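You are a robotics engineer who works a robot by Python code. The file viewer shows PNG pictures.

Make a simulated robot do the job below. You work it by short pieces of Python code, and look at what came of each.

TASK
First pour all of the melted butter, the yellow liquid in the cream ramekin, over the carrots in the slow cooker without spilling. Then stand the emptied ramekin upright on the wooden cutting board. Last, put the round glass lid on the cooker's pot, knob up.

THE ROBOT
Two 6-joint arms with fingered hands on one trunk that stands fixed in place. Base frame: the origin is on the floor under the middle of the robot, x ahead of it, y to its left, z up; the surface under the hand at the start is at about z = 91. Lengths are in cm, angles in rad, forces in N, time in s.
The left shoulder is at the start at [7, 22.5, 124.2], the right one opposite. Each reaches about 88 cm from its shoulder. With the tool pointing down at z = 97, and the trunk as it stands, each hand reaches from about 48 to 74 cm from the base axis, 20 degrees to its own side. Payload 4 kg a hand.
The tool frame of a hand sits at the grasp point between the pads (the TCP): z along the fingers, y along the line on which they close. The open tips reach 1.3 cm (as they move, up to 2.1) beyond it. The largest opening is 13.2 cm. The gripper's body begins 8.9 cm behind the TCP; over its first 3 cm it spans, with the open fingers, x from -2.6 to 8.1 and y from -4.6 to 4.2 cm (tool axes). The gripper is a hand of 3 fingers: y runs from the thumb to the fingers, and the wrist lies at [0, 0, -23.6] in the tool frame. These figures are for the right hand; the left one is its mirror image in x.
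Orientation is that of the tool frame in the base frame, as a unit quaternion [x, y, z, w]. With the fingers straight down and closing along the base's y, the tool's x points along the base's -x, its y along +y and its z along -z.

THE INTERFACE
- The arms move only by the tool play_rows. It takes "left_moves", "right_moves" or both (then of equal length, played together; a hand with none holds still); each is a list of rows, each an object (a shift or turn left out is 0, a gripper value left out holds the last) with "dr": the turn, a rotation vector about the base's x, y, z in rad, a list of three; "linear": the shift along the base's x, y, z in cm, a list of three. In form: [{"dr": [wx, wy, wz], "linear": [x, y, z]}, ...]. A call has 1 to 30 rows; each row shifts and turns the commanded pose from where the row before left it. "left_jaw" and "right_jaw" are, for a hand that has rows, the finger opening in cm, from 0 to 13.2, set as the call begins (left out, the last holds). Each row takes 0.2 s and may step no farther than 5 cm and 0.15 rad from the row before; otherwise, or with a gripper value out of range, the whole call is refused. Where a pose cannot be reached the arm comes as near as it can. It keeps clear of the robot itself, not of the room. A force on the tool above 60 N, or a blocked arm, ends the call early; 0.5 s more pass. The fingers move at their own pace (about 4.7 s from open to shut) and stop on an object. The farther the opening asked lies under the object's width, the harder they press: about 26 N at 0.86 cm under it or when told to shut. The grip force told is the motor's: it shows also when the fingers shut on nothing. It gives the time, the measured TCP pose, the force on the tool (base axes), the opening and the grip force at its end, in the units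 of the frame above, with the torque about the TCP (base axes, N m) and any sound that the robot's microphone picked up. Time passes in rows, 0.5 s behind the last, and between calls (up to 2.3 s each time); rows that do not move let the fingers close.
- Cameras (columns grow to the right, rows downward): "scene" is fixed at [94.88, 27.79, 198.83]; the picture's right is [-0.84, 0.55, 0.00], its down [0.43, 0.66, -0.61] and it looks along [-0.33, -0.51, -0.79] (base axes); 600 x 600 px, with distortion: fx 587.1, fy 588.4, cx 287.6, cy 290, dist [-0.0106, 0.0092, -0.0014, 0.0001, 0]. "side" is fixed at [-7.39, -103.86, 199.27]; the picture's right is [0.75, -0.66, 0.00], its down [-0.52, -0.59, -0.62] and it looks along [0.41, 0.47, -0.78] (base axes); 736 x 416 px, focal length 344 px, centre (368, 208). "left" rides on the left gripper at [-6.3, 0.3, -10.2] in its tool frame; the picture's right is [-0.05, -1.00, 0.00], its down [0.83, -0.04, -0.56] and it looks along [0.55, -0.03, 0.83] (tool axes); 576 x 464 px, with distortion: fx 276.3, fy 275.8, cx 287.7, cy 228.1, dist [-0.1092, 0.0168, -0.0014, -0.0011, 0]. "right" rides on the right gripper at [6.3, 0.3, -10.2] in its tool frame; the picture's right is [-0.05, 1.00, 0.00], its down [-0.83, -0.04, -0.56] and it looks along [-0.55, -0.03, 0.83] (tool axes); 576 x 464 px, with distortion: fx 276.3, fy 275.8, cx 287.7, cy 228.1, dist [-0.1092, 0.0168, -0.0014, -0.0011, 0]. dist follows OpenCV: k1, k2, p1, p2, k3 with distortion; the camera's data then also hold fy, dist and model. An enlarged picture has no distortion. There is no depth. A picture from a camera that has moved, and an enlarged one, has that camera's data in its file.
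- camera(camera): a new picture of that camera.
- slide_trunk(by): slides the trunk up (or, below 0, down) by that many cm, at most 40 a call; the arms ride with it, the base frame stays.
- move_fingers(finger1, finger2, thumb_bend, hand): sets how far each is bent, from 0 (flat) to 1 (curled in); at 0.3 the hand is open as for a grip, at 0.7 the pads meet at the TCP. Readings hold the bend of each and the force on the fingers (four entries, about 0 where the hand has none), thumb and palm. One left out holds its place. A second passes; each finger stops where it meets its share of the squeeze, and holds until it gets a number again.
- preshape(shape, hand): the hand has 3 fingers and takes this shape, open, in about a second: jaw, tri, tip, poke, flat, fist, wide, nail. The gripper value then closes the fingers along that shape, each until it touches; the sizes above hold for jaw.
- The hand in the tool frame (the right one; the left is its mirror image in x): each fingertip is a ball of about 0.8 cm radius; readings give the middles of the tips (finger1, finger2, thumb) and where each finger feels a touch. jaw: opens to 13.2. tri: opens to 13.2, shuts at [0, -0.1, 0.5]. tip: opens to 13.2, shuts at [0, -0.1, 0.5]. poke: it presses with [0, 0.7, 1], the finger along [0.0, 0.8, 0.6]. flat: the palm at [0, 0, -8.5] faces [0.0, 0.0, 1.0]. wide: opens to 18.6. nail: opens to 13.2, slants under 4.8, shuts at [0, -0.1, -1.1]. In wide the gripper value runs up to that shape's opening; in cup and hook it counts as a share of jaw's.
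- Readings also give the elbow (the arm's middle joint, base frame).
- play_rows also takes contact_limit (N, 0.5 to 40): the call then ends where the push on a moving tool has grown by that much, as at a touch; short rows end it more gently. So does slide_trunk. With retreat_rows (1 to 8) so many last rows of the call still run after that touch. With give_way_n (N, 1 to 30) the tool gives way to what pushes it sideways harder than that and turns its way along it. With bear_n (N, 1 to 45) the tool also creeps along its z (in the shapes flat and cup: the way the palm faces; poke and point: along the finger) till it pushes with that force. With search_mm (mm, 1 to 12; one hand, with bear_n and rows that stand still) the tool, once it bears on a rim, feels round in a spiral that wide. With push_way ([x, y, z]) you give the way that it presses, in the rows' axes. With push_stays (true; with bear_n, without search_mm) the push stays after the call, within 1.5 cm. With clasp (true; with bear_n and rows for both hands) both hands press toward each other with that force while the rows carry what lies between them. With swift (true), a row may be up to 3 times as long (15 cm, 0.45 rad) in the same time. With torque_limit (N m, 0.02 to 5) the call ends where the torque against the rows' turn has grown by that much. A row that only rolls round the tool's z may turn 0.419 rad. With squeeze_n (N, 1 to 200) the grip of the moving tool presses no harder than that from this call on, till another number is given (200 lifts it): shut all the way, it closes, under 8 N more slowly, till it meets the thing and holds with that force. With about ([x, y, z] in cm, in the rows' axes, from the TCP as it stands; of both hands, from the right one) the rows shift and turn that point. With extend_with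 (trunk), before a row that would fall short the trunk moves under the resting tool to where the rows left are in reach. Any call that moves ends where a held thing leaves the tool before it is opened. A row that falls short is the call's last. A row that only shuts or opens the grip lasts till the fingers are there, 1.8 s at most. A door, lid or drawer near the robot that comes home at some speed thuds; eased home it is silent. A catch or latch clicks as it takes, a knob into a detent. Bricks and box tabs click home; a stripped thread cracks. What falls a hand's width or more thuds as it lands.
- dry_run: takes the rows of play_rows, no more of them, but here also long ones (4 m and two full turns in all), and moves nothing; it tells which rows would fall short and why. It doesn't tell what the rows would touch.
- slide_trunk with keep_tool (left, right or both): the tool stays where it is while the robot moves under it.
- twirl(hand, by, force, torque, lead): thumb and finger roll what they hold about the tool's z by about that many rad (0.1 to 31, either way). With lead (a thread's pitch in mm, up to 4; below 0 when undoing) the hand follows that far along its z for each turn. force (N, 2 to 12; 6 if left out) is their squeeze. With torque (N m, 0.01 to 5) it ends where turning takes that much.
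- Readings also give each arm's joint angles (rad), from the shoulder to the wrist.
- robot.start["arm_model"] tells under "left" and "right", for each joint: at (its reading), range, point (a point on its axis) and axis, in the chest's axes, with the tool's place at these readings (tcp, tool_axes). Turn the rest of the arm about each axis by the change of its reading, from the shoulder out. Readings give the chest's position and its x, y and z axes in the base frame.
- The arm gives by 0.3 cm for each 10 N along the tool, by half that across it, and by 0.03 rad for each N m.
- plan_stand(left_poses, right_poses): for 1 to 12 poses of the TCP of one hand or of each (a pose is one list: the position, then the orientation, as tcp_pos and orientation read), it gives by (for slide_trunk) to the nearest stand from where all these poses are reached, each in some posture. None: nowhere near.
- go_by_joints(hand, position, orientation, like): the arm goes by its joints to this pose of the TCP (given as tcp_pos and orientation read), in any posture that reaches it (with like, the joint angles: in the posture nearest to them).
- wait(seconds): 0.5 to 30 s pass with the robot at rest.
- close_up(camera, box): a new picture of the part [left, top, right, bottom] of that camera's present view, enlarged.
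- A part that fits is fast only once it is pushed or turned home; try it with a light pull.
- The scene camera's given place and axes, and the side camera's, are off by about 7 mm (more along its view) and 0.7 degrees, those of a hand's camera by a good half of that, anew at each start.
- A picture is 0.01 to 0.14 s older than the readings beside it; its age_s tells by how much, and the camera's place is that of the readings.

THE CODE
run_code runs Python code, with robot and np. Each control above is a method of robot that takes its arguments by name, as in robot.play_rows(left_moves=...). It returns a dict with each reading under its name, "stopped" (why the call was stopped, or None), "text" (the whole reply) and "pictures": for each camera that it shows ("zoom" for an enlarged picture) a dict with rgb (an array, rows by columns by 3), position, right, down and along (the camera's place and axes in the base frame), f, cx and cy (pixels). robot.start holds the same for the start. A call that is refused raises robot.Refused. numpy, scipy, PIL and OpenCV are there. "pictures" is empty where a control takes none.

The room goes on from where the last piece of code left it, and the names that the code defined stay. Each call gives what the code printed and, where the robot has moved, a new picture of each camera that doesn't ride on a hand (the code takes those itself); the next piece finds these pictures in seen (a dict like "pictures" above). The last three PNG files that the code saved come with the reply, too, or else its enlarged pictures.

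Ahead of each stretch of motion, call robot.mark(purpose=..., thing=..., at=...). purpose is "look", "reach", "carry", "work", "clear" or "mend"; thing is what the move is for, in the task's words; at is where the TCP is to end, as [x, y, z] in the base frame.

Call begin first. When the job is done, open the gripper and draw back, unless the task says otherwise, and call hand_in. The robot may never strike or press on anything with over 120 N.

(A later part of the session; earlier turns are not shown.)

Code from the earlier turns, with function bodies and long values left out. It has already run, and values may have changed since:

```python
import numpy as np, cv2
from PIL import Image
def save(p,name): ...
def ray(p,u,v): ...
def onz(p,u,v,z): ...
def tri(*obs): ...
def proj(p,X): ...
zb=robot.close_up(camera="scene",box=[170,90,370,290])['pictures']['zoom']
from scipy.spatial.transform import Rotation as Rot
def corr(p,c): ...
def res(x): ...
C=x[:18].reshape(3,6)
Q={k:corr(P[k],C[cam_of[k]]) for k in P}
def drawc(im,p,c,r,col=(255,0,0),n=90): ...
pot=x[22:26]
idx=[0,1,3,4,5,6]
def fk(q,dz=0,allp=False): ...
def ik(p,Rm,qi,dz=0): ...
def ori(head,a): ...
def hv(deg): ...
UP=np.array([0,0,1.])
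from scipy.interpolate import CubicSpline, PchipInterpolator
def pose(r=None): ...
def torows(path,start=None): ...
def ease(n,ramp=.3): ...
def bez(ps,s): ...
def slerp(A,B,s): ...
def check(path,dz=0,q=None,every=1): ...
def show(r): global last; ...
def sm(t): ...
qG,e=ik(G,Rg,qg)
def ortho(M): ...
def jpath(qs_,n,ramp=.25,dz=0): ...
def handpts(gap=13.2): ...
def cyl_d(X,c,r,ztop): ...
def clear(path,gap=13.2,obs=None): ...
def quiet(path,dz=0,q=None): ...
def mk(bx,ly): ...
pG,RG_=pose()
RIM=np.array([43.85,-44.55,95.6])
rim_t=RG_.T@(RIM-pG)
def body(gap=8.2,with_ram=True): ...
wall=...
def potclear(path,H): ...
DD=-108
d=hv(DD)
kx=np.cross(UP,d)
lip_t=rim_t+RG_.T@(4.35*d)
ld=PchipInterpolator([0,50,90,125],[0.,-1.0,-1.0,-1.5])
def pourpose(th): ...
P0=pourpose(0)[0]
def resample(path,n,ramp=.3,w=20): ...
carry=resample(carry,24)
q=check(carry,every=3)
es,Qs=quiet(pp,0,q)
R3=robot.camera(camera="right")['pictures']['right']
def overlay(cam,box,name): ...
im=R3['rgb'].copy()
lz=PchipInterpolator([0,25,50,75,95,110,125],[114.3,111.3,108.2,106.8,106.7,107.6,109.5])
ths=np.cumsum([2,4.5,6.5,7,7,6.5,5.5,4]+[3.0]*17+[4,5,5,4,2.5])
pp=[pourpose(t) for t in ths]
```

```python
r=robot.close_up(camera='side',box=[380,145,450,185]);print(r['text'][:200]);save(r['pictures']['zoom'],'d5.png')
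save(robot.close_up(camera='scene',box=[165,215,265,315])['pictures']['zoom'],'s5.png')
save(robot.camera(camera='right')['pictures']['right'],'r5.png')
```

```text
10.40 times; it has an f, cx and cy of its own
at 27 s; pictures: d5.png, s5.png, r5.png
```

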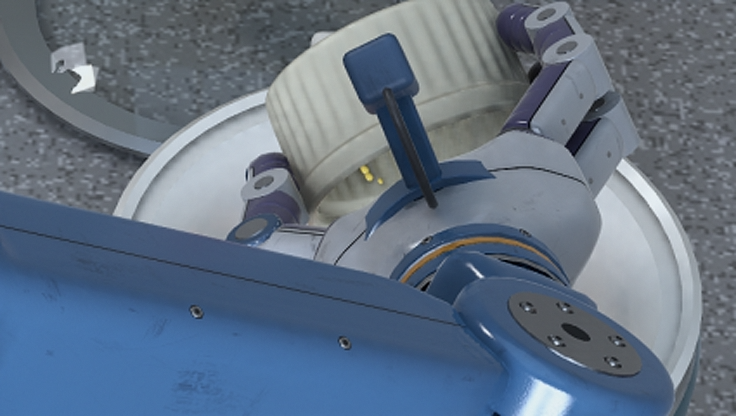

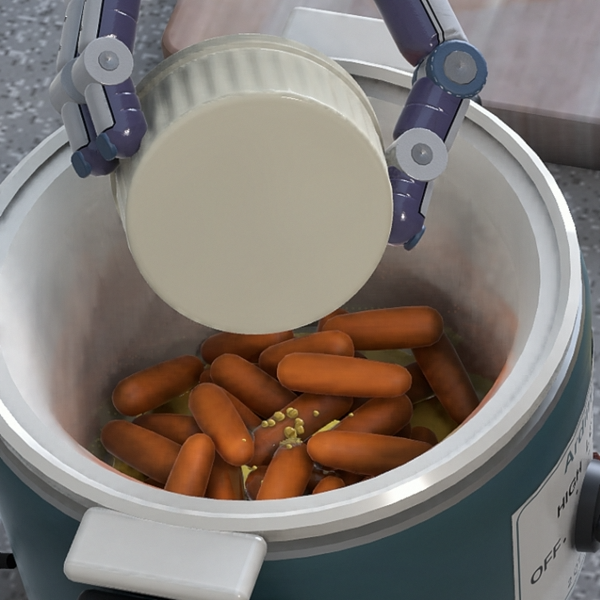

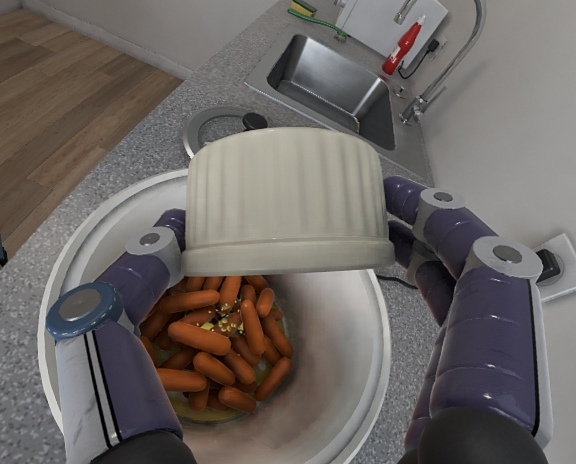

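```python
r=robot.wait(seconds=2);last=r;print(r['t'],r['right_mean force'])
save(robot.close_up(camera='side',box=[380,145,450,185])['pictures']['zoom'],'d6.png')
R6=robot.camera(camera='right')['pictures']['right']
im=R6['rgb'].copy();drawc(im,R6,pot+[0,0,.3,0],pot[3]);Image.fromarray(im).resize((1152,928)).save('r6.png')
Image.open('r3o.png').resize((1152,928)).save('r3oo.png')
```

```text
29.4 [-0.14, 0.06, -1.88]
at 31 s; pictures: scene, side, d6.png, r6.png, r3oo.png
```

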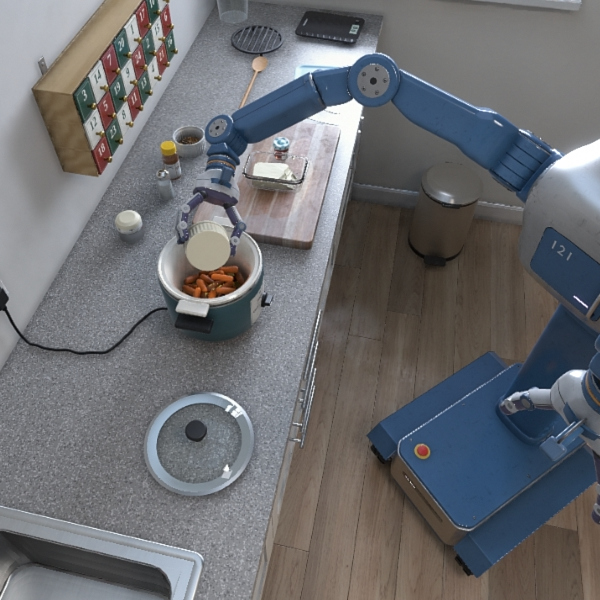

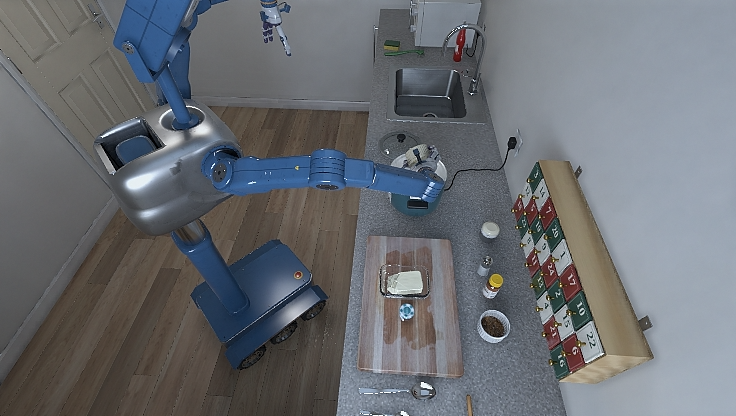

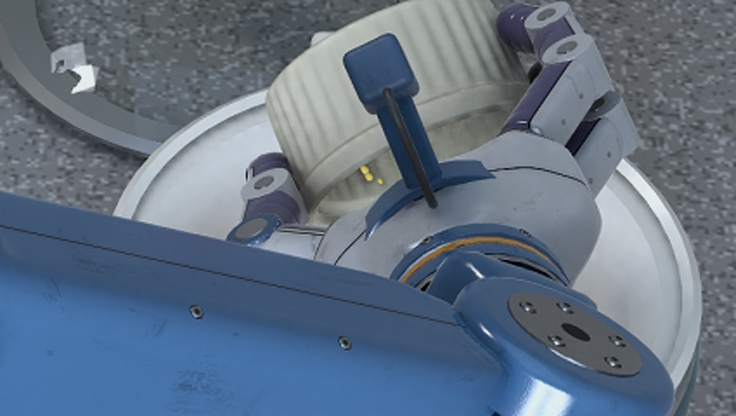

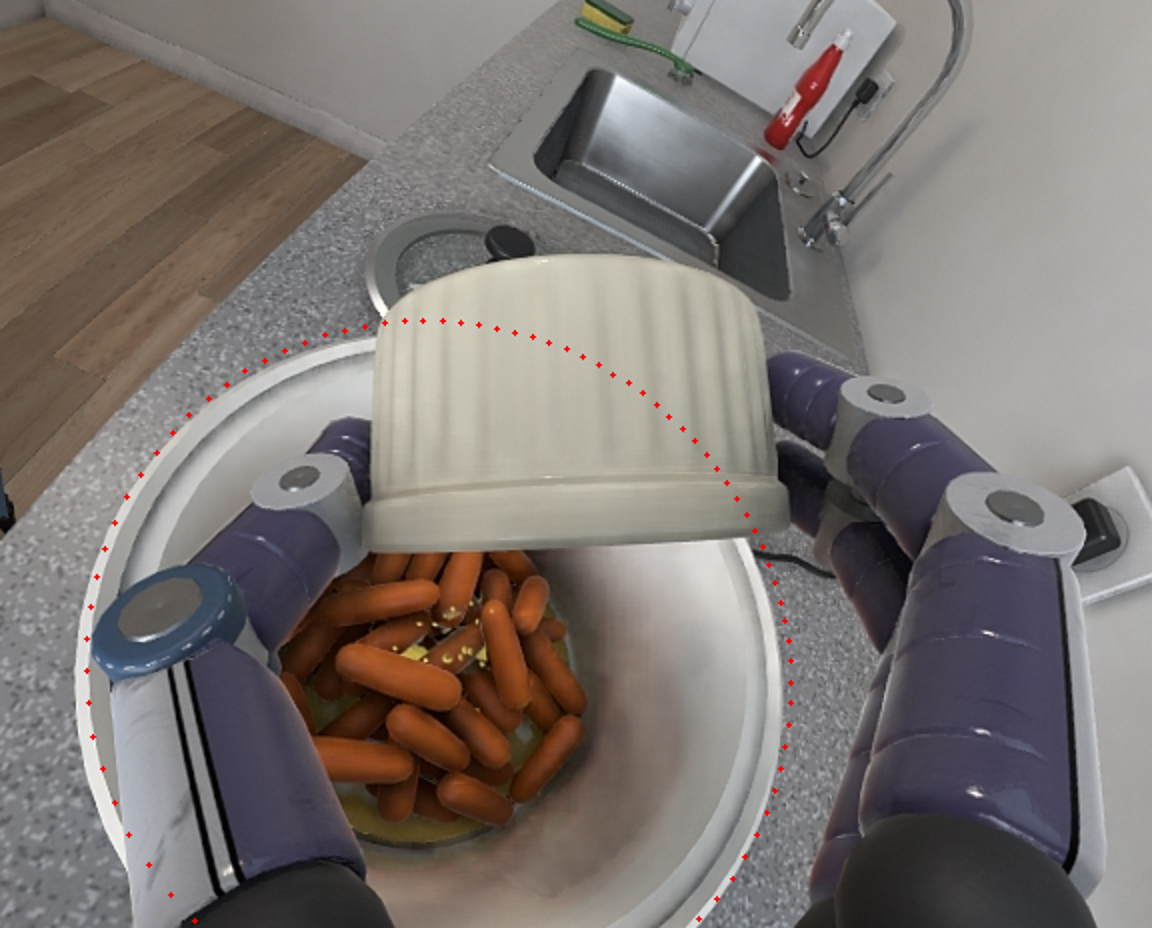

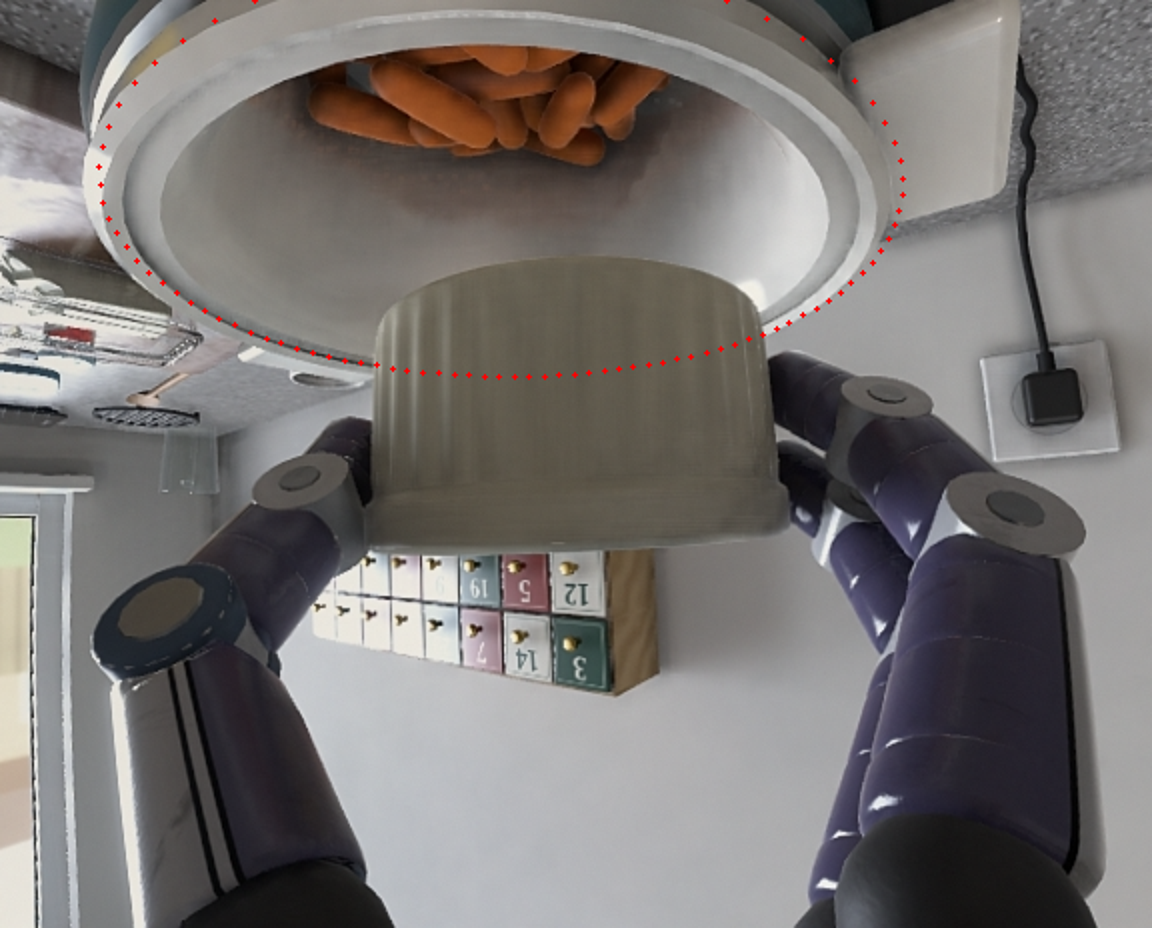

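```python
p,Rm=pose()
U=np.array([64.8,-45.8,113.6])
path=[(p+(U-p)*s*s,slerp(Rm,RG_,s)) for s in ease(18,.25)]
check(path,every=4);print(potclear(path,body()))
robot.mark(purpose="carry",thing="emptied ramekin",at=[41.2,-59.6,96.7])
show(robot.play_rows(right_moves=torows(path)))
R7=robot.camera(camera="right")['pictures']['right'];save(R7,'r7.png');pose7=pose()
overlay('scene',[150,190,290,330],'s7.png');overlay('side',[350,125,472,194],'d7.png')
```

```text
max step 0.20325129742523015 0.1357657614631924
0 [ 66.6 -45.8 113.5] [ 2.28  0.9   1.04  0.73 -1.19 -0.87] 0.0 dq 0.03
4 [ 66.5 -45.8 113.5] [ 2.49  0.82  1.17  0.22 -0.93 -0.64] 0.0 dq 0.16
8 [ 66.2 -45.8 113.5] [ 2.56  0.6   1.31 -0.36 -0.81 -0.23] 0.0 dq 0.14
12 [ 65.5 -45.8 113.6] [ 2.5   0.33  1.39 -0.85 -0.87  0.16] 0.0 dq 0.11
16 [ 64.8 -45.8 113.6] [ 2.39  0.14  1.41 -1.15 -1.04  0.39] 0.0 dq 0.04
17 [ 64.8 -45.8 113.6] [ 2.38  0.14  1.41 -1.16 -1.05  0.4 ] 0.0 dq 0.01
[4.1 4.1 4.2 4.3 4.4 4.5 4.7 4.9 5.1 5.3 5.3 5.4 5.4 5.5 5.6 5.5 5.5 5.5]
stopped: None
t: 35.3
right_tcp_pos: [64.85, -45.72, 113.62]
right_orientation: [0.578, 0.697, -0.273, 0.326]
right_contact_force: [-0.3, -0.5, -2.1]
right_wrist_torque: [0.02, 0.0, 0.0]
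right_finger_gap: 7.88
right_grip_force: 13.5
right_shape: jaw
right_bend: [0.47, 0.46, 0.46]
right_finger forces: [6.9, 7.5, 0.0, 0.0, 14.1, 0.1]
right_fingertips: [[1.15, 4.56, 0.56], [-1.18, 4.85, 0.54], [0.0, -5.03, 0.42]]
right_touch: [[1.08, 4.0, 0.56], [-1.12, 4.3, 0.37], [-0.1, -4.47, 0.08]]
right_joint angles: [2.382, 0.133, 0.0, 1.41, -1.169, -1.047, 0.398]
right_elbow: [31.45, -26.97, 145.38]
right joints allow a turn about the tool's z of: [2.618, -3.316]
trunk travel left (down, up): [-77.5, 6.5]
chest position: [2.45, -0.13, 124.17]
chest axes: [[0.9998, 0.0, -0.0195], [0.0, 1.0, 0.0003], [0.0195, -0.0003, 0.9998]]
at 35 s; pictures: scene, side, r7.png, s7.png, d7.png
```

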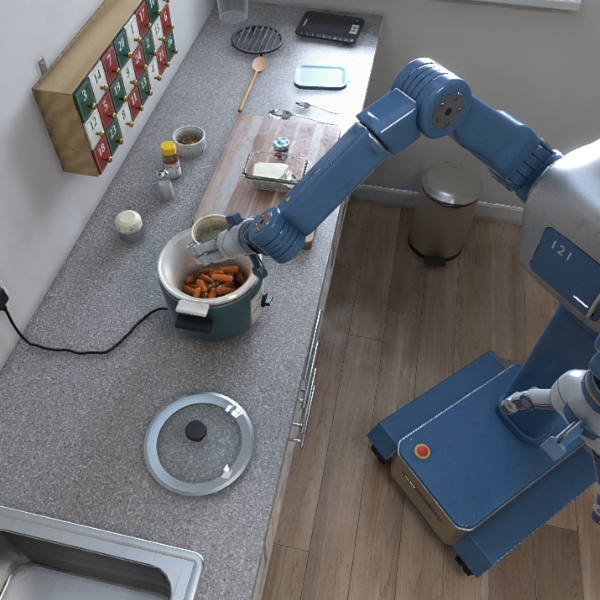

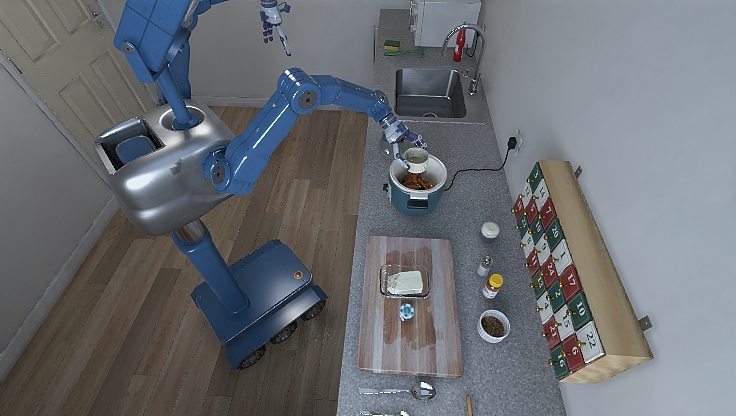

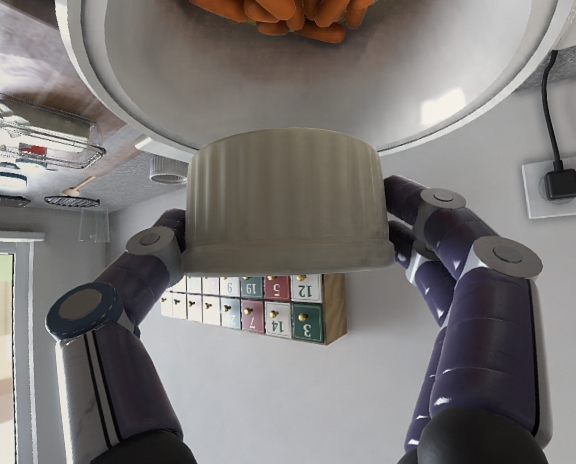

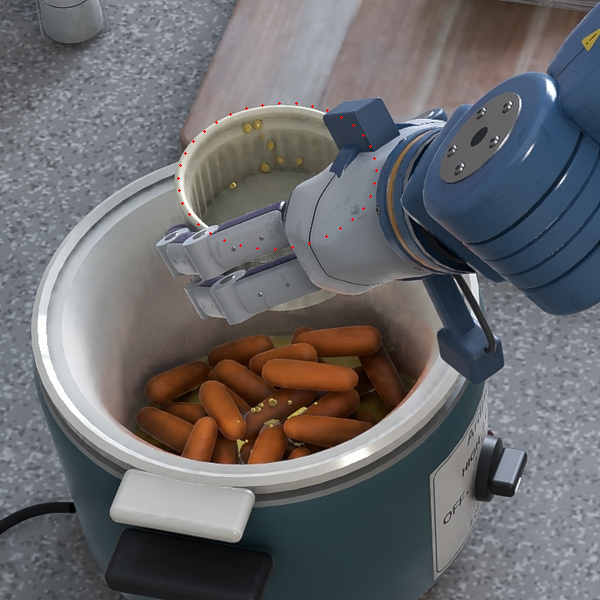

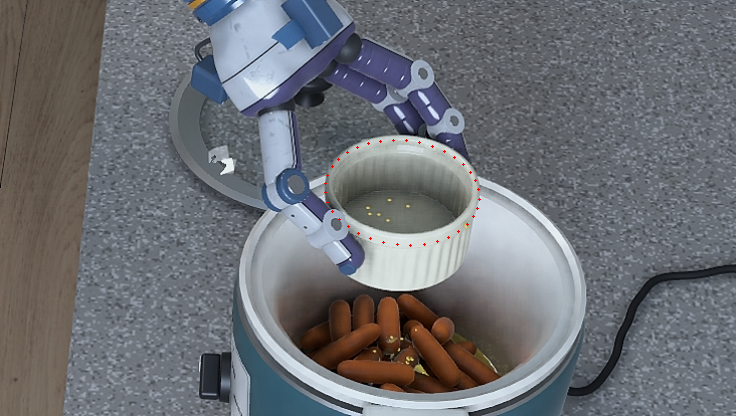

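```python
c1=np.array([39.0,-49.65,93.7]);e1=np.array([.714,-.70,0]);e2=np.array([-.703,-.711,0])
T=c1+9.5*e1+6.4*e2;print(T)
for k,uv in(('db',(300,110)),('db',(350,111)),('db',(400,112)),('rb',(300,150)),('rb',(250,245)),('zb',(380,281)),('zb',(240,266))):
    w=onz(Q[k],*uv,98.6)-c1;print(k,w@e1,w@e2)
im=zb['rgb'].copy();drawc(im,Q['zb'],T,4.3);Image.fromarray(im).save('t.png')
def dishclear(path,H):
    m=99
    for a,b in path:
        X=H[:,:3]@b.T+a-c1;u=X@e1;v=X@e2
        dd=np.linalg.norm(np.stack([np.maximum(0,np.maximum(4.5-u,u-21)),np.maximum(0,np.maximum(13.6-v,v-26)),np.maximum(0,X[:,2]-5.2)],1),axis=1)-H[:,3];m=min(m,dd.min())
    return round(m,1)
for yaw in(0,-10,-20):
    Rp=Rot.from_rotvec([0,0,np.radians(yaw)]).as_matrix()@RG_
    PL=T+4.73*UP-Rp@rim_t
    Ho=body();Ho[:18,1]+=np.sign(Ho[:18,1])*1.5;Ho[27:31,1]+=np.sign(Ho[27:31,1])*1.2
    print(yaw,PL,ik(PL,Rp,qG),dishclear([(PL,Rp)],Ho),potclear([(PL+zz*UP,Rp) for zz in(0,4,8,12)],Ho))
```

```text
[ 41.284 -60.85   93.7  ]
db 6.569133441282525 14.08713935912749
db 12.90720041693648 13.840728833332122
db 19.232822751522573 13.594802128638769
rb 7.611996837757693 13.761245665701214
rb 16.96693569313534 13.648165325810341
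zb 6.404629924196093 13.7395318033776
zb 18.268695699750385 13.116387787449213
0 [ 41.354 -60.03   96.59 ] (array([ 2.757,  1.571,  0.   ,  2.086, -2.573, -1.629,  0.501]), np.float64(0.7747075809702739)) 1.2 [8.  6.  5.7 6.7]
-10 [ 41.495 -60.055  96.59 ] (array([ 2.523,  1.129,  0.   ,  2.011, -2.212, -1.423,  0.892]), np.float64(3.234052331284993e-14)) 1.9 [7.8 5.8 4.9 6. ]
-20 [ 41.63  -60.104  96.59 ] (array([ 2.403,  0.91 ,  0.   ,  1.896, -1.943, -1.32 ,  1.024]), np.float64(3.24156093274204e-14)) 2.8 [6.8 5.9 4.7 5.9]
at 35 s; pictures: t.png
```

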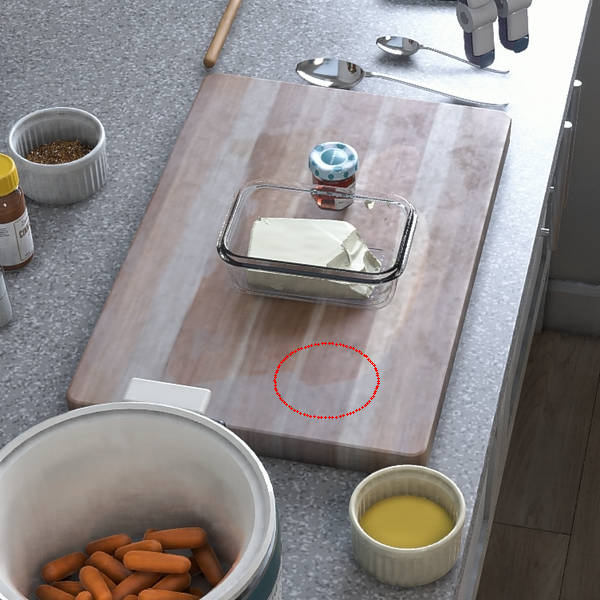

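```python
Rp=Rot.from_rotvec([0,0,np.radians(-20)]).as_matrix()@RG_
PL=T+4.73*UP-Rp@rim_t
p,Rm=pose();A=PL+1.2*UP
path=resample([(bez([p,p+[-15,-7,0],A+[0,0,15],A],s),slerp(Rm,Rp,1-(1-s)**2)) for s in np.linspace(0,1,100)],20)
check(path,every=2);pc=potclear(path,body());print(pc,dishclear(path,body()))
tx=robot.dry_run(right_moves=torows(path))['text'];print(tx)
if tx.startswith('every row') and pc.min()>2.5:
    robot.mark(purpose="carry",thing="emptied ramekin onto the wooden cutting board",at=[float(v) for v in PL])
    show(robot.play_rows(right_moves=torows(path)))
    if last['stopped'] is None:
        p,Rm=pose()
        path=[(p+(PL-.6*UP-p)*s,slerp(Rm,Rp,min(1,2*s))) for s in np.linspace(0,1,11)[1:]]
        show(robot.play_rows(right_moves=torows(path),contact_limit=2.5))
    save(robot.camera(camera="right")['pictures']['right'],'r8.png')
    overlay('scene',[220,140,350,270],'s8.png');overlay('side',[330,210,452,279],'d8.png')
```

```text
max step 2.3664850151956567 0.031044770982050614
0 [ 64.6 -45.8 113.6] [ 2.39  0.14  1.42 -1.17 -1.05  0.41] 0.0 dq 0.01
2 [ 62.5 -46.8 113.6] [ 2.43  0.17  1.49 -1.21 -1.06  0.45] 0.0 dq 0.04
4 [ 59.  -48.6 113.5] [ 2.49  0.24  1.6  -1.28 -1.09  0.53] 0.0 dq 0.06
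6 [ 55.  -50.9 113.3] [ 2.57  0.34  1.72 -1.38 -1.15  0.62] 0.0 dq 0.06
8 [ 51.1 -53.3 112.6] [ 2.63  0.47  1.81 -1.49 -1.23  0.69] 0.0 dq 0.07
10 [ 47.4 -55.7 111.2] [ 2.69  0.64  1.89 -1.63 -1.34  0.75] 0.0 dq 0.09
12 [ 44.3 -58.  108.5] [ 2.71  0.83  1.94 -1.78 -1.45  0.8 ] 0.0 dq 0.09
14 [ 42.4 -59.5 104.5] [ 2.66  0.96  1.95 -1.9  -1.48  0.85] 0.0 dq 0.05
16 [ 41.7 -60.  100.5] [ 2.55  0.97  1.93 -1.94 -1.42  0.93] 0.0 dq 0.06
18 [ 41.6 -60.1  98.1] [ 2.46  0.94  1.91 -1.95 -1.36  0.99] 0.0 dq 0.03
19 [ 41.6 -60.1  97.8] [ 2.45  0.93  1.91 -1.95 -1.35  0.99] 0.0 dq 0.01
[5.4 4.9 4.3 3.9 3.8 3.7 3.5 3.3 3.1 3.  3.8 4.5 4.1 4.2 4.7 5.7 6.7 7.3 7.4 7.4] 2.9
every row is in reach
right fingertips at the last pose, as now bent (base frame): [[46.2, -60.6, 96.5], [46.1, -62.2, 98.4], [36.5, -59.7, 97.5]]
stopped: None
t: 39.6
right_tcp_pos: [41.62, -60.17, 97.89]
right_orientation: [0.693, 0.584, -0.323, 0.272]
right_contact_force: [0.7, 0.7, -2.0]
right_wrist_torque: [0.01, 0.01, -0.02]
right_finger_gap: 7.88
right_grip_force: 14.3
right_shape: jaw
right_bend: [0.47, 0.46, 0.46]
right_finger forces: [6.9, 7.5, 0.0, 0.0, 14.1, 0.0]
right_fingertips: [[1.15, 4.56, 0.56], [-1.18, 4.85, 0.54], [0.0, -5.03, 0.42]]
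right_touch: [[1.17, 4.1, 0.62], [-1.09, 4.29, 0.37], [0.06, -4.52, 0.08]]
right_joint angles: [2.452, 0.935, 0.0, 1.906, -1.946, -1.356, 0.988]
right_elbow: [21.44, -48.78, 137.13]
right joints allow a turn about the tool's z of: [1.92, -3.84]
trunk travel left (down, up): [-77.5, 6.5]
chest position: [2.42, -0.13, 124.17]
chest axes: [[0.9998, 0.0, -0.0192], [0.0, 1.0, 0.0003], [0.0192, -0.0003, 0.9998]]
stopped: stopped in row 7 (right hand): the force on the tool changed by as much as was asked; the commanded pose now lies on the row's line, as far along as the tool got
t: 41.5
right_tcp_pos: [41.6, -60.08, 96.88]
right_orientation: [0.693, 0.585, -0.322, 0.272]
right_contact_force: [0.1, -0.1, -1.0]
right_wrist_torque: [0.05, 0.04, -0.03]
right_finger_gap: 7.88
right_grip_force: 14.2
right_shape: jaw
right_bend: [0.47, 0.46, 0.46]
right_finger forces: [7.0, 7.4, 0.0, 0.0, 14.3, 0.0]
right_fingertips: [[1.15, 4.56, 0.56], [-1.18, 4.85, 0.54], [0.0, -5.03, 0.42]]
right_touch: [[1.11, 4.0, 0.59], [-1.06, 4.24, 0.44], [-0.01, -4.53, 0.12]]
right_joint angles: [2.414, 0.915, 0.0, 1.897, -1.943, -1.326, 1.014]
right_elbow: [22.22, -48.04, 137.12]
right joints allow a turn about the tool's z of: [1.92, -4.014]
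trunk travel left (down, up): [-77.5, 6.5]
chest position: [2.42, -0.11, 124.17]
chest axes: [[0.9998, 0.0, -0.0192], [0.0, 1.0, 0.0002], [0.0192, -0.0002, 0.9998]]
stopped in row 7 (right hand): the force on the tool changed by as much as was asked; the commanded pose now lies on the row's line, as far along as the tool got
at 42 s; pictures: scene, side, r8.png, s8.png, d8.png
```

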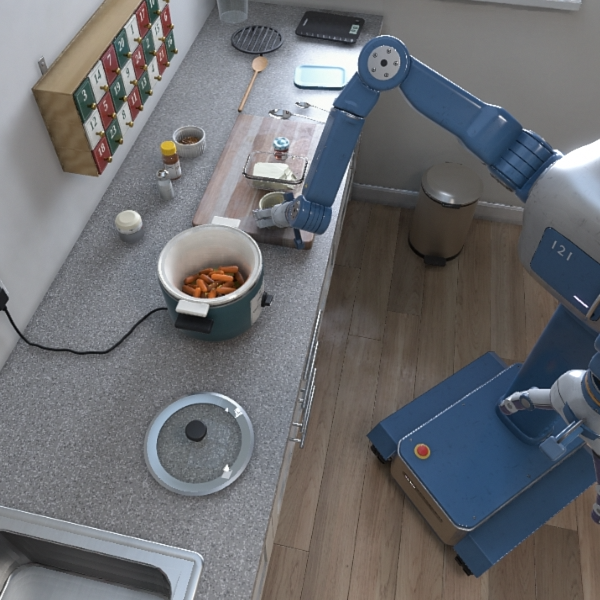

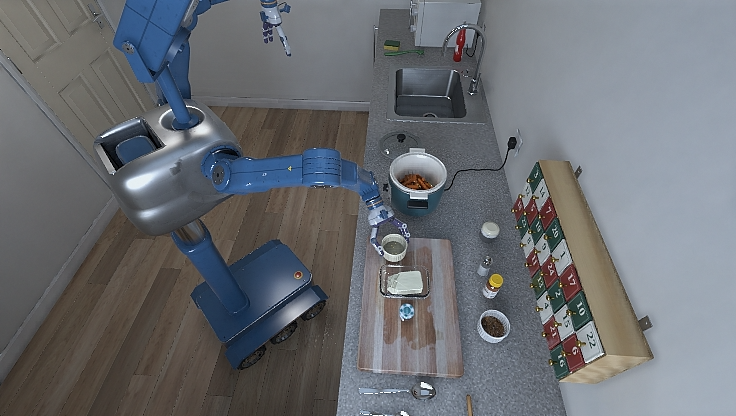

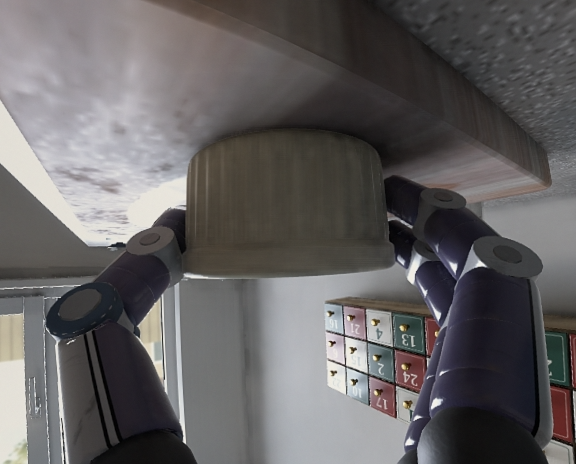

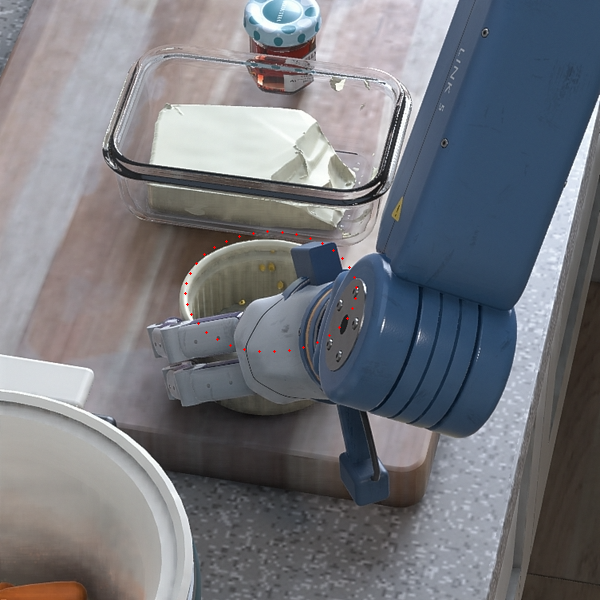

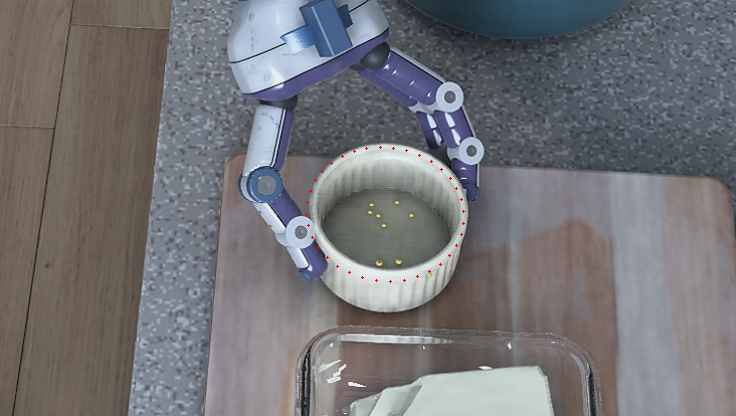

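```python
KN=np.array([85.0,-20.25,96.45])
Rl=ori(2,32)
GL=KN-0.45*Rl[:,2]
ql=np.array([1.7,0,0,.5,0,-.6,-1.57])
for a in(30,31,32,33): print(a,ik(KN-.45*ori(2,a)[:,2],ori(2,a),ql))
PREL=GL-5.5*Rl[:,2]
p,Rm=pose()
RAM2=p+Rm@rim_t;print(RAM2)
def mkl(c2,c3):
    return resample([(bez([p,p-12*Rm[:,2]+[0,0,3],c2,c3,PREL],s),slerp(Rm,Rl,sm((s-.08)/.92))) for s in np.linspace(0,1,150)],26,.22)
path=mkl([46,-33,116],PREL-11*Rl[:,2])
check(path,every=2)
print(clear(path,11,dict(pot=(pot,11,107),h1=([57.7,-55.7],4,107),h2=([75.7,-37.7],4,107),dial=([58.5,-38.7],2.5,99),ram=(RAM2,4.5,RAM2[2]))))
print([clear([w],11,dict(ram=(RAM2,4.5,RAM2[2])))['ram'] for w in path[:9]])
print(robot.dry_run(right_moves=torows(path+[(GL-2.5*Rl[:,2],Rl),(GL,Rl),(GL+[.4,0,-.2],Rl)]))['text'])
```

```text
30 (array([ 1.68 , -0.03 ,  0.   ,  0.394,  0.007, -0.743, -1.578]), np.float64(1.3494873561777667e-10))
31 (array([ 1.718, -0.03 ,  0.   ,  0.479,  0.009, -0.679, -1.58 ]), np.float64(2.006432204423344e-13))
32 (array([ 1.746, -0.03 ,  0.   ,  0.543,  0.011, -0.625, -1.581]), np.float64(1.7729988323119824e-14))
33 (array([ 1.768, -0.03 ,  0.   ,  0.596,  0.012, -0.577, -1.582]), np.float64(2.773572706033966e-12))
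[ 41.25  -60.83   98.718]
max step 3.2488823700160543 0.10913059644202901
0 [ 41.7 -59.8  97.2] [ 2.43  0.91  1.91 -1.94 -1.34  1.02] 0.0 dq 0.01
2 [ 42.1 -57.3  99.8] [ 2.48  0.83  1.97 -1.85 -1.35  1.03] 0.0 dq 0.06
4 [ 43.3 -52.6 103.6] [ 2.55  0.64  2.04 -1.69 -1.3   1.03] 0.0 dq 0.11
6 [ 45.5 -47.5 106.7] [ 2.62  0.4   2.11 -1.55 -1.15  0.96] 0.0 dq 0.12
8 [ 48.3 -42.8 108.7] [ 2.68  0.19  2.14 -1.43 -0.95  0.82] 0.0 dq 0.1
10 [ 51.7 -38.5 110. ] [ 2.71  0.03  2.12 -1.32 -0.76  0.63] 0.0 dq 0.1
12 [ 55.5 -34.6 110.6] [ 2.72 -0.07  2.07 -1.23 -0.6   0.42] 0.0 dq 0.11
14 [ 59.8 -31.1 110.6] [ 2.69 -0.1   1.98 -1.13 -0.47  0.16] 0.0 dq 0.13
16 [ 64.4 -27.9 110.1] [ 2.62 -0.1   1.85 -0.95 -0.37 -0.18] 0.0 dq 0.18
18 [ 69.3 -25.  108.9] [ 2.51 -0.08  1.67 -0.64 -0.31 -0.66] 0.0 dq 0.26
20 [ 74.4 -22.6 107. ] [ 2.35 -0.05  1.43 -0.24 -0.34 -1.19] 0.0 dq 0.26
22 [ 79.1 -20.9 104.3] [ 2.16 -0.04  1.14 -0.02 -0.44 -1.52] 0.0 dq 0.14
24 [ 81.6 -20.4 101.9] [ 2.02 -0.03  0.95  0.03 -0.5  -1.59] 0.0 dq 0.08
25 [ 81.8 -20.4 101.5] [ 2.01 -0.03  0.92  0.03 -0.51 -1.59] 0.0 dq 0.02
{'pot': np.float64(1.3), 'h1': np.float64(3.2), 'h2': np.float64(4.0), 'dial': np.float64(7.3), 'ram': np.float64(0.4)}
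[np.float64(0.4), np.float64(0.7), np.float64(1.3), np.float64(3.1), np.float64(5.5), np.float64(7.9), np.float64(10.1), np.float64(12.2), np.float64(14.1)]
right hand would fall short: row 28, 29 (row 28: the arm is stretched; short by 2.1 cm and 0.0 rad; no clear posture reaches the last pose from here; it does with the tool turned by [0.017, -0.524, 0.0] rad about the base axes; with extend_with the robot looks for a place from which the rows are in reach)
right fingertips at the last pose, as now bent (base frame): [[84.2, -15.8, 95.5], [86.3, -15.5, 96.7], [85.6, -25.4, 96.2]]
at 42 s; pictures: scene, side
```

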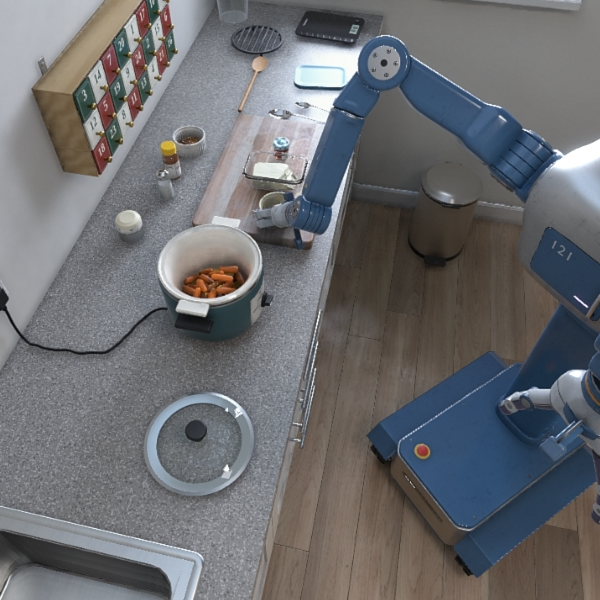

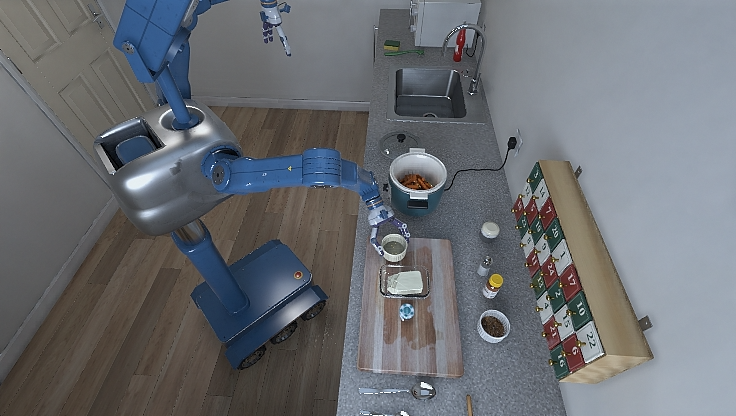

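```python
for a in(32,34,35,36,37,38,39,40,42):
    Rr=ori(2,a);g=KN-.45*Rr[:,2]
    tx=robot.dry_run(right_moves=torows(path+[(g-3*Rr[:,2],Rr),(g-1*Rr[:,2],Rr),(g,Rr)]))['text']
    ps=robot.plan_stand(right_poses=[[float(v) for v in np.r_[g,Rot.from_matrix(Rr).as_quat()]]])
    print(a,ik(g,Rr,ql)[0][3].round(2),[ik(g,Rr,ql,dz)[0][3].round(2) for dz in(-5,-10,-15)],tx.split('\n')[0][:230],'|',ps.get('by'),ps['text'][:100])
```

```text
32 0.54 [np.float64(0.6), np.float64(0.6), np.float64(0.53)] right hand would fall short: row 28, 29 (row 28: the arm is stretched; short by 1.1 cm and 0.0 rad; no clear posture reaches the last pose from here; it does with the tool turned by [0.017, -0.524, 0.0] rad about the base axes; wi | None by: None
34 0.64 [np.float64(0.7), np.float64(0.7), np.float64(0.65)] right hand would fall short: row 29 (row 29: the arm is stretched; short by 0.9 cm and 0.0 rad; the last pose is in reach with the trunk moved by -5.0 cm; with extend_with the robot looks for a place from which the rows are in rea | None by: None
35 0.68 [np.float64(0.74), np.float64(0.74), np.float64(0.7)] right hand would fall short: row 29 (row 29: the arm is stretched; short by 0.4 cm and 0.0 rad; the last pose is in reach with the trunk moved by -5.0 cm; with extend_with the robot looks for a place from which the rows are in rea | None by: None
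36 0.72 [np.float64(0.77), np.float64(0.78), np.float64(0.74)] every row is in reach | None by: None
37 0.76 [np.float64(0.81), np.float64(0.81), np.float64(0.78)] every row is in reach | None by: None
38 0.79 [np.float64(0.84), np.float64(0.85), np.float64(0.82)] every row is in reach | None by: None
39 0.82 [np.float64(0.87), np.float64(0.88), np.float64(0.85)] every row is in reach | None by: None
40 0.85 [np.float64(0.9), np.float64(0.91), np.float64(0.88)] every row is in reach | None by: None
42 0.9 [np.float64(0.95), np.float64(0.96), np.float64(0.94)] every row is in reach | None by: None
at 42 s; pictures: scene, side
```

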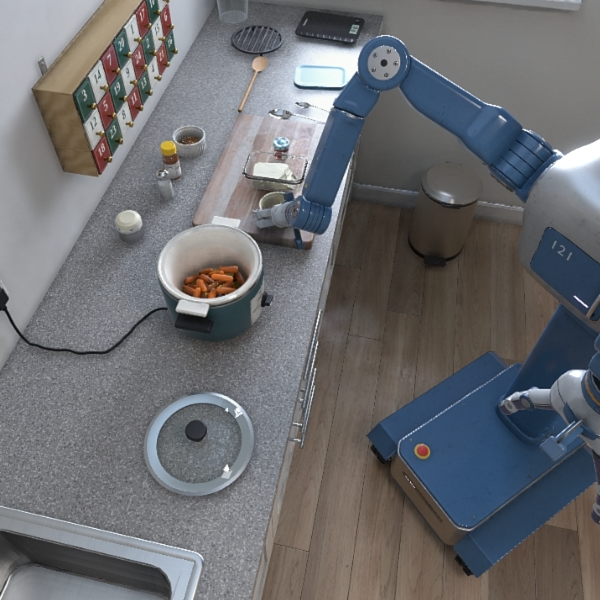

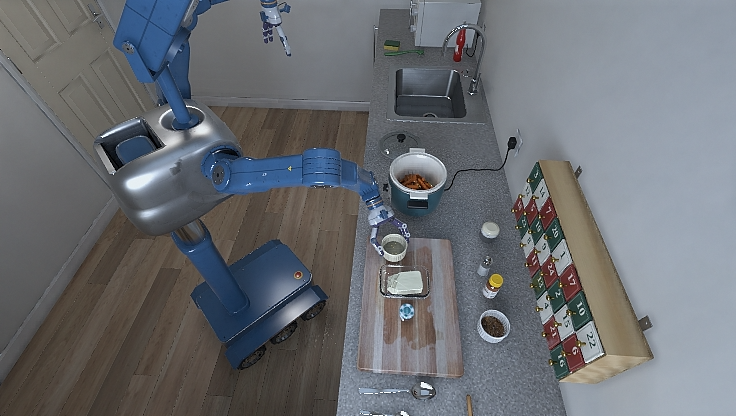

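```python
Rl=ori(2,37);GL=KN-0.45*Rl[:,2];PREL=GL-4.5*Rl[:,2]
p,Rm=pose()
B=p-6.5*Rm[:,2]+[0,0,1]
w1=[(p+(B-p)*s,Rm) for s in ease(6,.4)]
w2=resample([(bez([B,B-10*Rm[:,2]+[0,0,1],[50,-27,116],PREL-11*Rl[:,2],PREL],s),slerp(Rm,Rl,sm(s))) for s in np.linspace(0,1,150)],24,.22)
check(w1+w2,every=3)
cl=clear(w2,11,dict(pot=(pot,11,107),h1=([57.7,-55.7],4,107),h2=([75.7,-37.7],4,107),dial=([58.5,-38.7],2.5,99),ram=(RAM2,4.5,RAM2[2])));print(cl)
tx=robot.dry_run(right_moves=torows(w1+w2))['text'];print(tx)
if tx.startswith('every row') and min(cl.values())>2.8:
    robot.mark(purpose="clear",thing="emptied ramekin",at=[float(v) for v in B])
    r=robot.play_rows(right_moves=[{}],right_jaw=11.0);last=r;print(r['right_finger_gap'],r['right_finger forces'])
    if r['right_finger_gap']>9.8:
        r=robot.play_rows(right_moves=torows(w1));last=r;print(r['stopped'])
        robot.mark(purpose="reach",thing="knob of the round glass lid",at=[float(v) for v in GL])
        show(robot.play_rows(right_moves=torows(w2)))
        R9=robot.camera(camera="right")['pictures']['right'];save(R9,'r9.png');pose9=pose();tips9=np.array(last['right_fingertips'])
        u,v=proj(R9,KN)[0];print(u,v)
        R9z=robot.close_up(camera="right",box=[int(u-72),int(v-66),int(u+72),int(v+50)])['pictures']['zoom'];save(R9z,'r9z.png')
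        save(robot.close_up(camera="scene",box=[220,140,350,270])['pictures']['zoom'],'s9.png')
```

```text
max step 3.1033375658544906 0.10959824604606536
0 [ 41.7 -59.7  97.3] [ 2.43  0.91  1.91 -1.94 -1.33  1.02] 0.0 dq 0.01
3 [ 42.2 -56.5 100.7] [ 2.5   0.81  1.98 -1.82 -1.36  1.03] 0.0 dq 0.04
6 [ 42.5 -54.8 102.4] [ 2.54  0.74  2.01 -1.75 -1.35  1.04] 0.0 dq 0.02
9 [ 43.9 -49.5 106.1] [ 2.61  0.5   2.1  -1.59 -1.24  1.02] 0.0 dq 0.11
12 [ 47.6 -42.  109.3] [ 2.7   0.13  2.17 -1.4  -0.94  0.86] 0.0 dq 0.12
15 [ 52.7 -35.4 110.7] [ 2.74 -0.12  2.14 -1.26 -0.63  0.61] 0.0 dq 0.09
18 [ 58.9 -29.8 110.7] [ 2.71 -0.19  2.04 -1.21 -0.41  0.34] 0.0 dq 0.09
21 [ 66.  -25.3 109.3] [ 2.59 -0.15  1.85 -1.13 -0.26 -0.01] 0.0 dq 0.15
24 [ 73.9 -22.  106.4] [ 2.37 -0.08  1.54 -0.48 -0.19 -0.93] 0.0 dq 0.39
27 [ 80.7 -20.5 101.9] [ 2.1  -0.04  1.14  0.03 -0.29 -1.58] 0.0 dq 0.12
29 [ 82.  -20.4 100.4] [ 2.02 -0.03  1.03  0.04 -0.32 -1.61] 0.0 dq 0.03
{'pot': np.float64(2.4), 'h1': np.float64(3.6), 'h2': np.float64(4.6), 'dial': np.float64(8.0), 'ram': np.float64(3.8)}
every row is in reach
right fingertips at the last pose, as now bent (base frame): [[81.2, -15.8, 99.2], [83.1, -15.6, 100.6], [82.5, -25.5, 100.0]]
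at 42 s; pictures: scene, side
```

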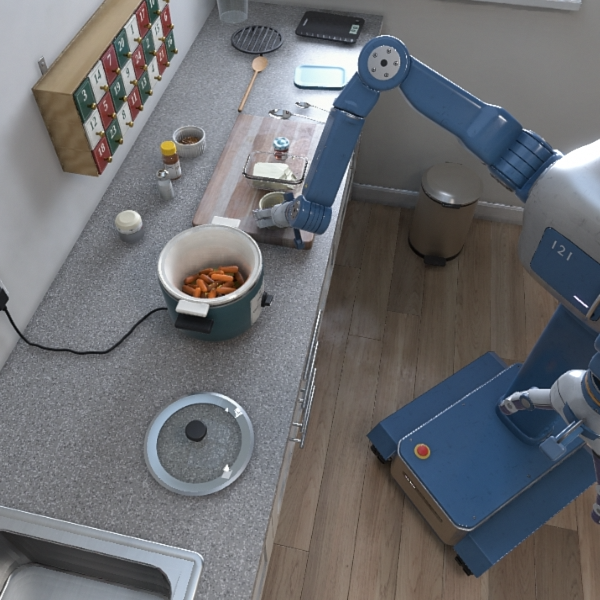

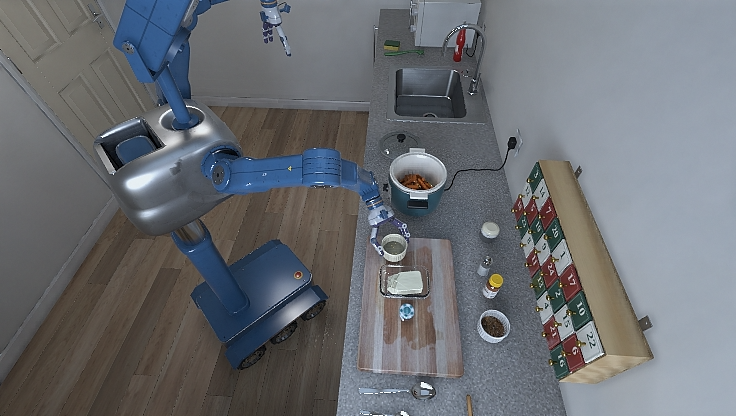

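```python
w2=resample([(bez([B,B-10*Rm[:,2]+[0,0,4],[51,-28,121],PREL-10*Rl[:,2]+[0,0,2],PREL],s),slerp(Rm,Rl,sm(s))) for s in np.linspace(0,1,150)],24,.22)
check(w1+w2,every=3)
cl=clear(w2,11,dict(pot=(pot,11,107),h1=([57.7,-55.7],4,107),h2=([75.7,-37.7],4,107),dial=([58.5,-38.7],2.5,99),ram=(RAM2,4.5,RAM2[2])));print(cl)
tx=robot.dry_run(right_moves=torows(w1+w2))['text'];print(tx)
if tx.startswith('every row') and min(cl.values())>2.8:
    robot.mark(purpose="clear",thing="emptied ramekin",at=[float(v) for v in B])
    r=robot.play_rows(right_moves=[{}],right_jaw=11.0);last=r;print(r['right_finger_gap'],r['right_finger forces'])
    if r['right_finger_gap']>9.8:
        r=robot.play_rows(right_moves=torows(w1));last=r;print(r['stopped'])
        robot.mark(purpose="reach",thing="knob of the round glass lid",at=[float(v) for v in GL])
        show(robot.play_rows(right_moves=torows(w2),right_jaw=7.0))
        R9=robot.camera(camera="right")['pictures']['right'];save(R9,'r9.png');pose9=pose();tips9=np.array(last['right_fingertips'])
        u,v=proj(R9,KN)[0];print(u,v)
        R9z=robot.close_up(camera="right",box=[int(u-72),int(v-66),int(u+72),int(v+50)])['pictures']['zoom'];save(R9z,'r9z.png')
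        save(robot.close_up(camera="scene",box=[220,140,350,270])['pictures']['zoom'],'s9.png')
```

```text
max step 3.2308584370388456 0.11257765338661098
0 [ 41.7 -59.7  97.3] [ 2.43  0.91  1.91 -1.94 -1.33  1.02] 0.0 dq 0.01
3 [ 42.2 -56.5 100.7] [ 2.5   0.81  1.98 -1.82 -1.36  1.03] 0.0 dq 0.04
6 [ 42.5 -54.9 102.5] [ 2.54  0.74  2.01 -1.75 -1.35  1.04] 0.0 dq 0.01
9 [ 43.9 -50.1 107.3] [ 2.65  0.53  2.09 -1.58 -1.27  0.98] 0.0 dq 0.1
12 [ 47.6 -42.7 111.7] [ 2.76  0.16  2.15 -1.36 -0.98  0.78] 0.0 dq 0.12
15 [ 52.9 -36.  113.6] [ 2.81 -0.09  2.12 -1.18 -0.68  0.48] 0.0 dq 0.1
18 [ 59.4 -30.2 113.5] [ 2.77 -0.17  2.01 -1.08 -0.46  0.17] 0.0 dq 0.1
21 [ 66.6 -25.6 111.5] [ 2.62 -0.13  1.82 -0.95 -0.29 -0.22] 0.0 dq 0.16
24 [ 74.4 -22.1 107.6] [ 2.38 -0.07  1.51 -0.39 -0.22 -1.02] 0.0 dq 0.32
27 [ 80.8 -20.5 102.1] [ 2.1  -0.04  1.13  0.03 -0.3  -1.59] 0.0 dq 0.11
29 [ 82.  -20.4 100.4] [ 2.02 -0.03  1.03  0.04 -0.32 -1.61] 0.0 dq 0.02
{'pot': np.float64(3.0), 'h1': np.float64(3.5), 'h2': np.float64(4.4), 'dial': np.float64(9.5), 'ram': np.float64(3.8)}
every row is in reach
right fingertips at the last pose, as now bent (base frame): [[81.2, -15.9, 99.2], [83.1, -15.6, 100.6], [82.4, -25.5, 99.9]]
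10.96 [0.1, 0.0, 0.1, 0.1, 0.1, 0.0]
None
stopped: None
t: 50.6
right_tcp_pos: [81.86, -20.48, 100.61]
right_orientation: [-0.015, 0.948, 0.005, 0.317]
right_contact_force: [0.3, -0.5, -0.7]
right_wrist_torque: [0.0, 0.01, 0.01]
right_finger_gap: 6.99
right_grip_force: 0.1
right_shape: jaw
right_bend: [0.49, 0.49, 0.49]
right_finger forces: [0.0, 0.0, 0.1, 0.0, 0.1, 0.0]
right_fingertips: [[1.22, 4.29, 0.49], [-1.19, 4.22, 0.5], [0.0, -4.46, 0.4]]
right_joint angles: [2.026, -0.031, 0.0, 1.037, 0.04, -0.326, -1.604]
right_elbow: [37.33, -21.53, 135.68]
right joints allow a turn about the tool's z of: [4.538, -1.396]
trunk travel left (down, up): [-77.5, 6.5]
chest position: [2.42, -0.07, 124.17]
chest axes: [[0.9998, 0.0, -0.0191], [0.0, 1.0, -0.0002], [0.0191, 0.0002, 0.9998]]
290.7807134984908 173.24410056269141
at 51 s; pictures: scene, side, r9.png, r9z.png, s9.png
```

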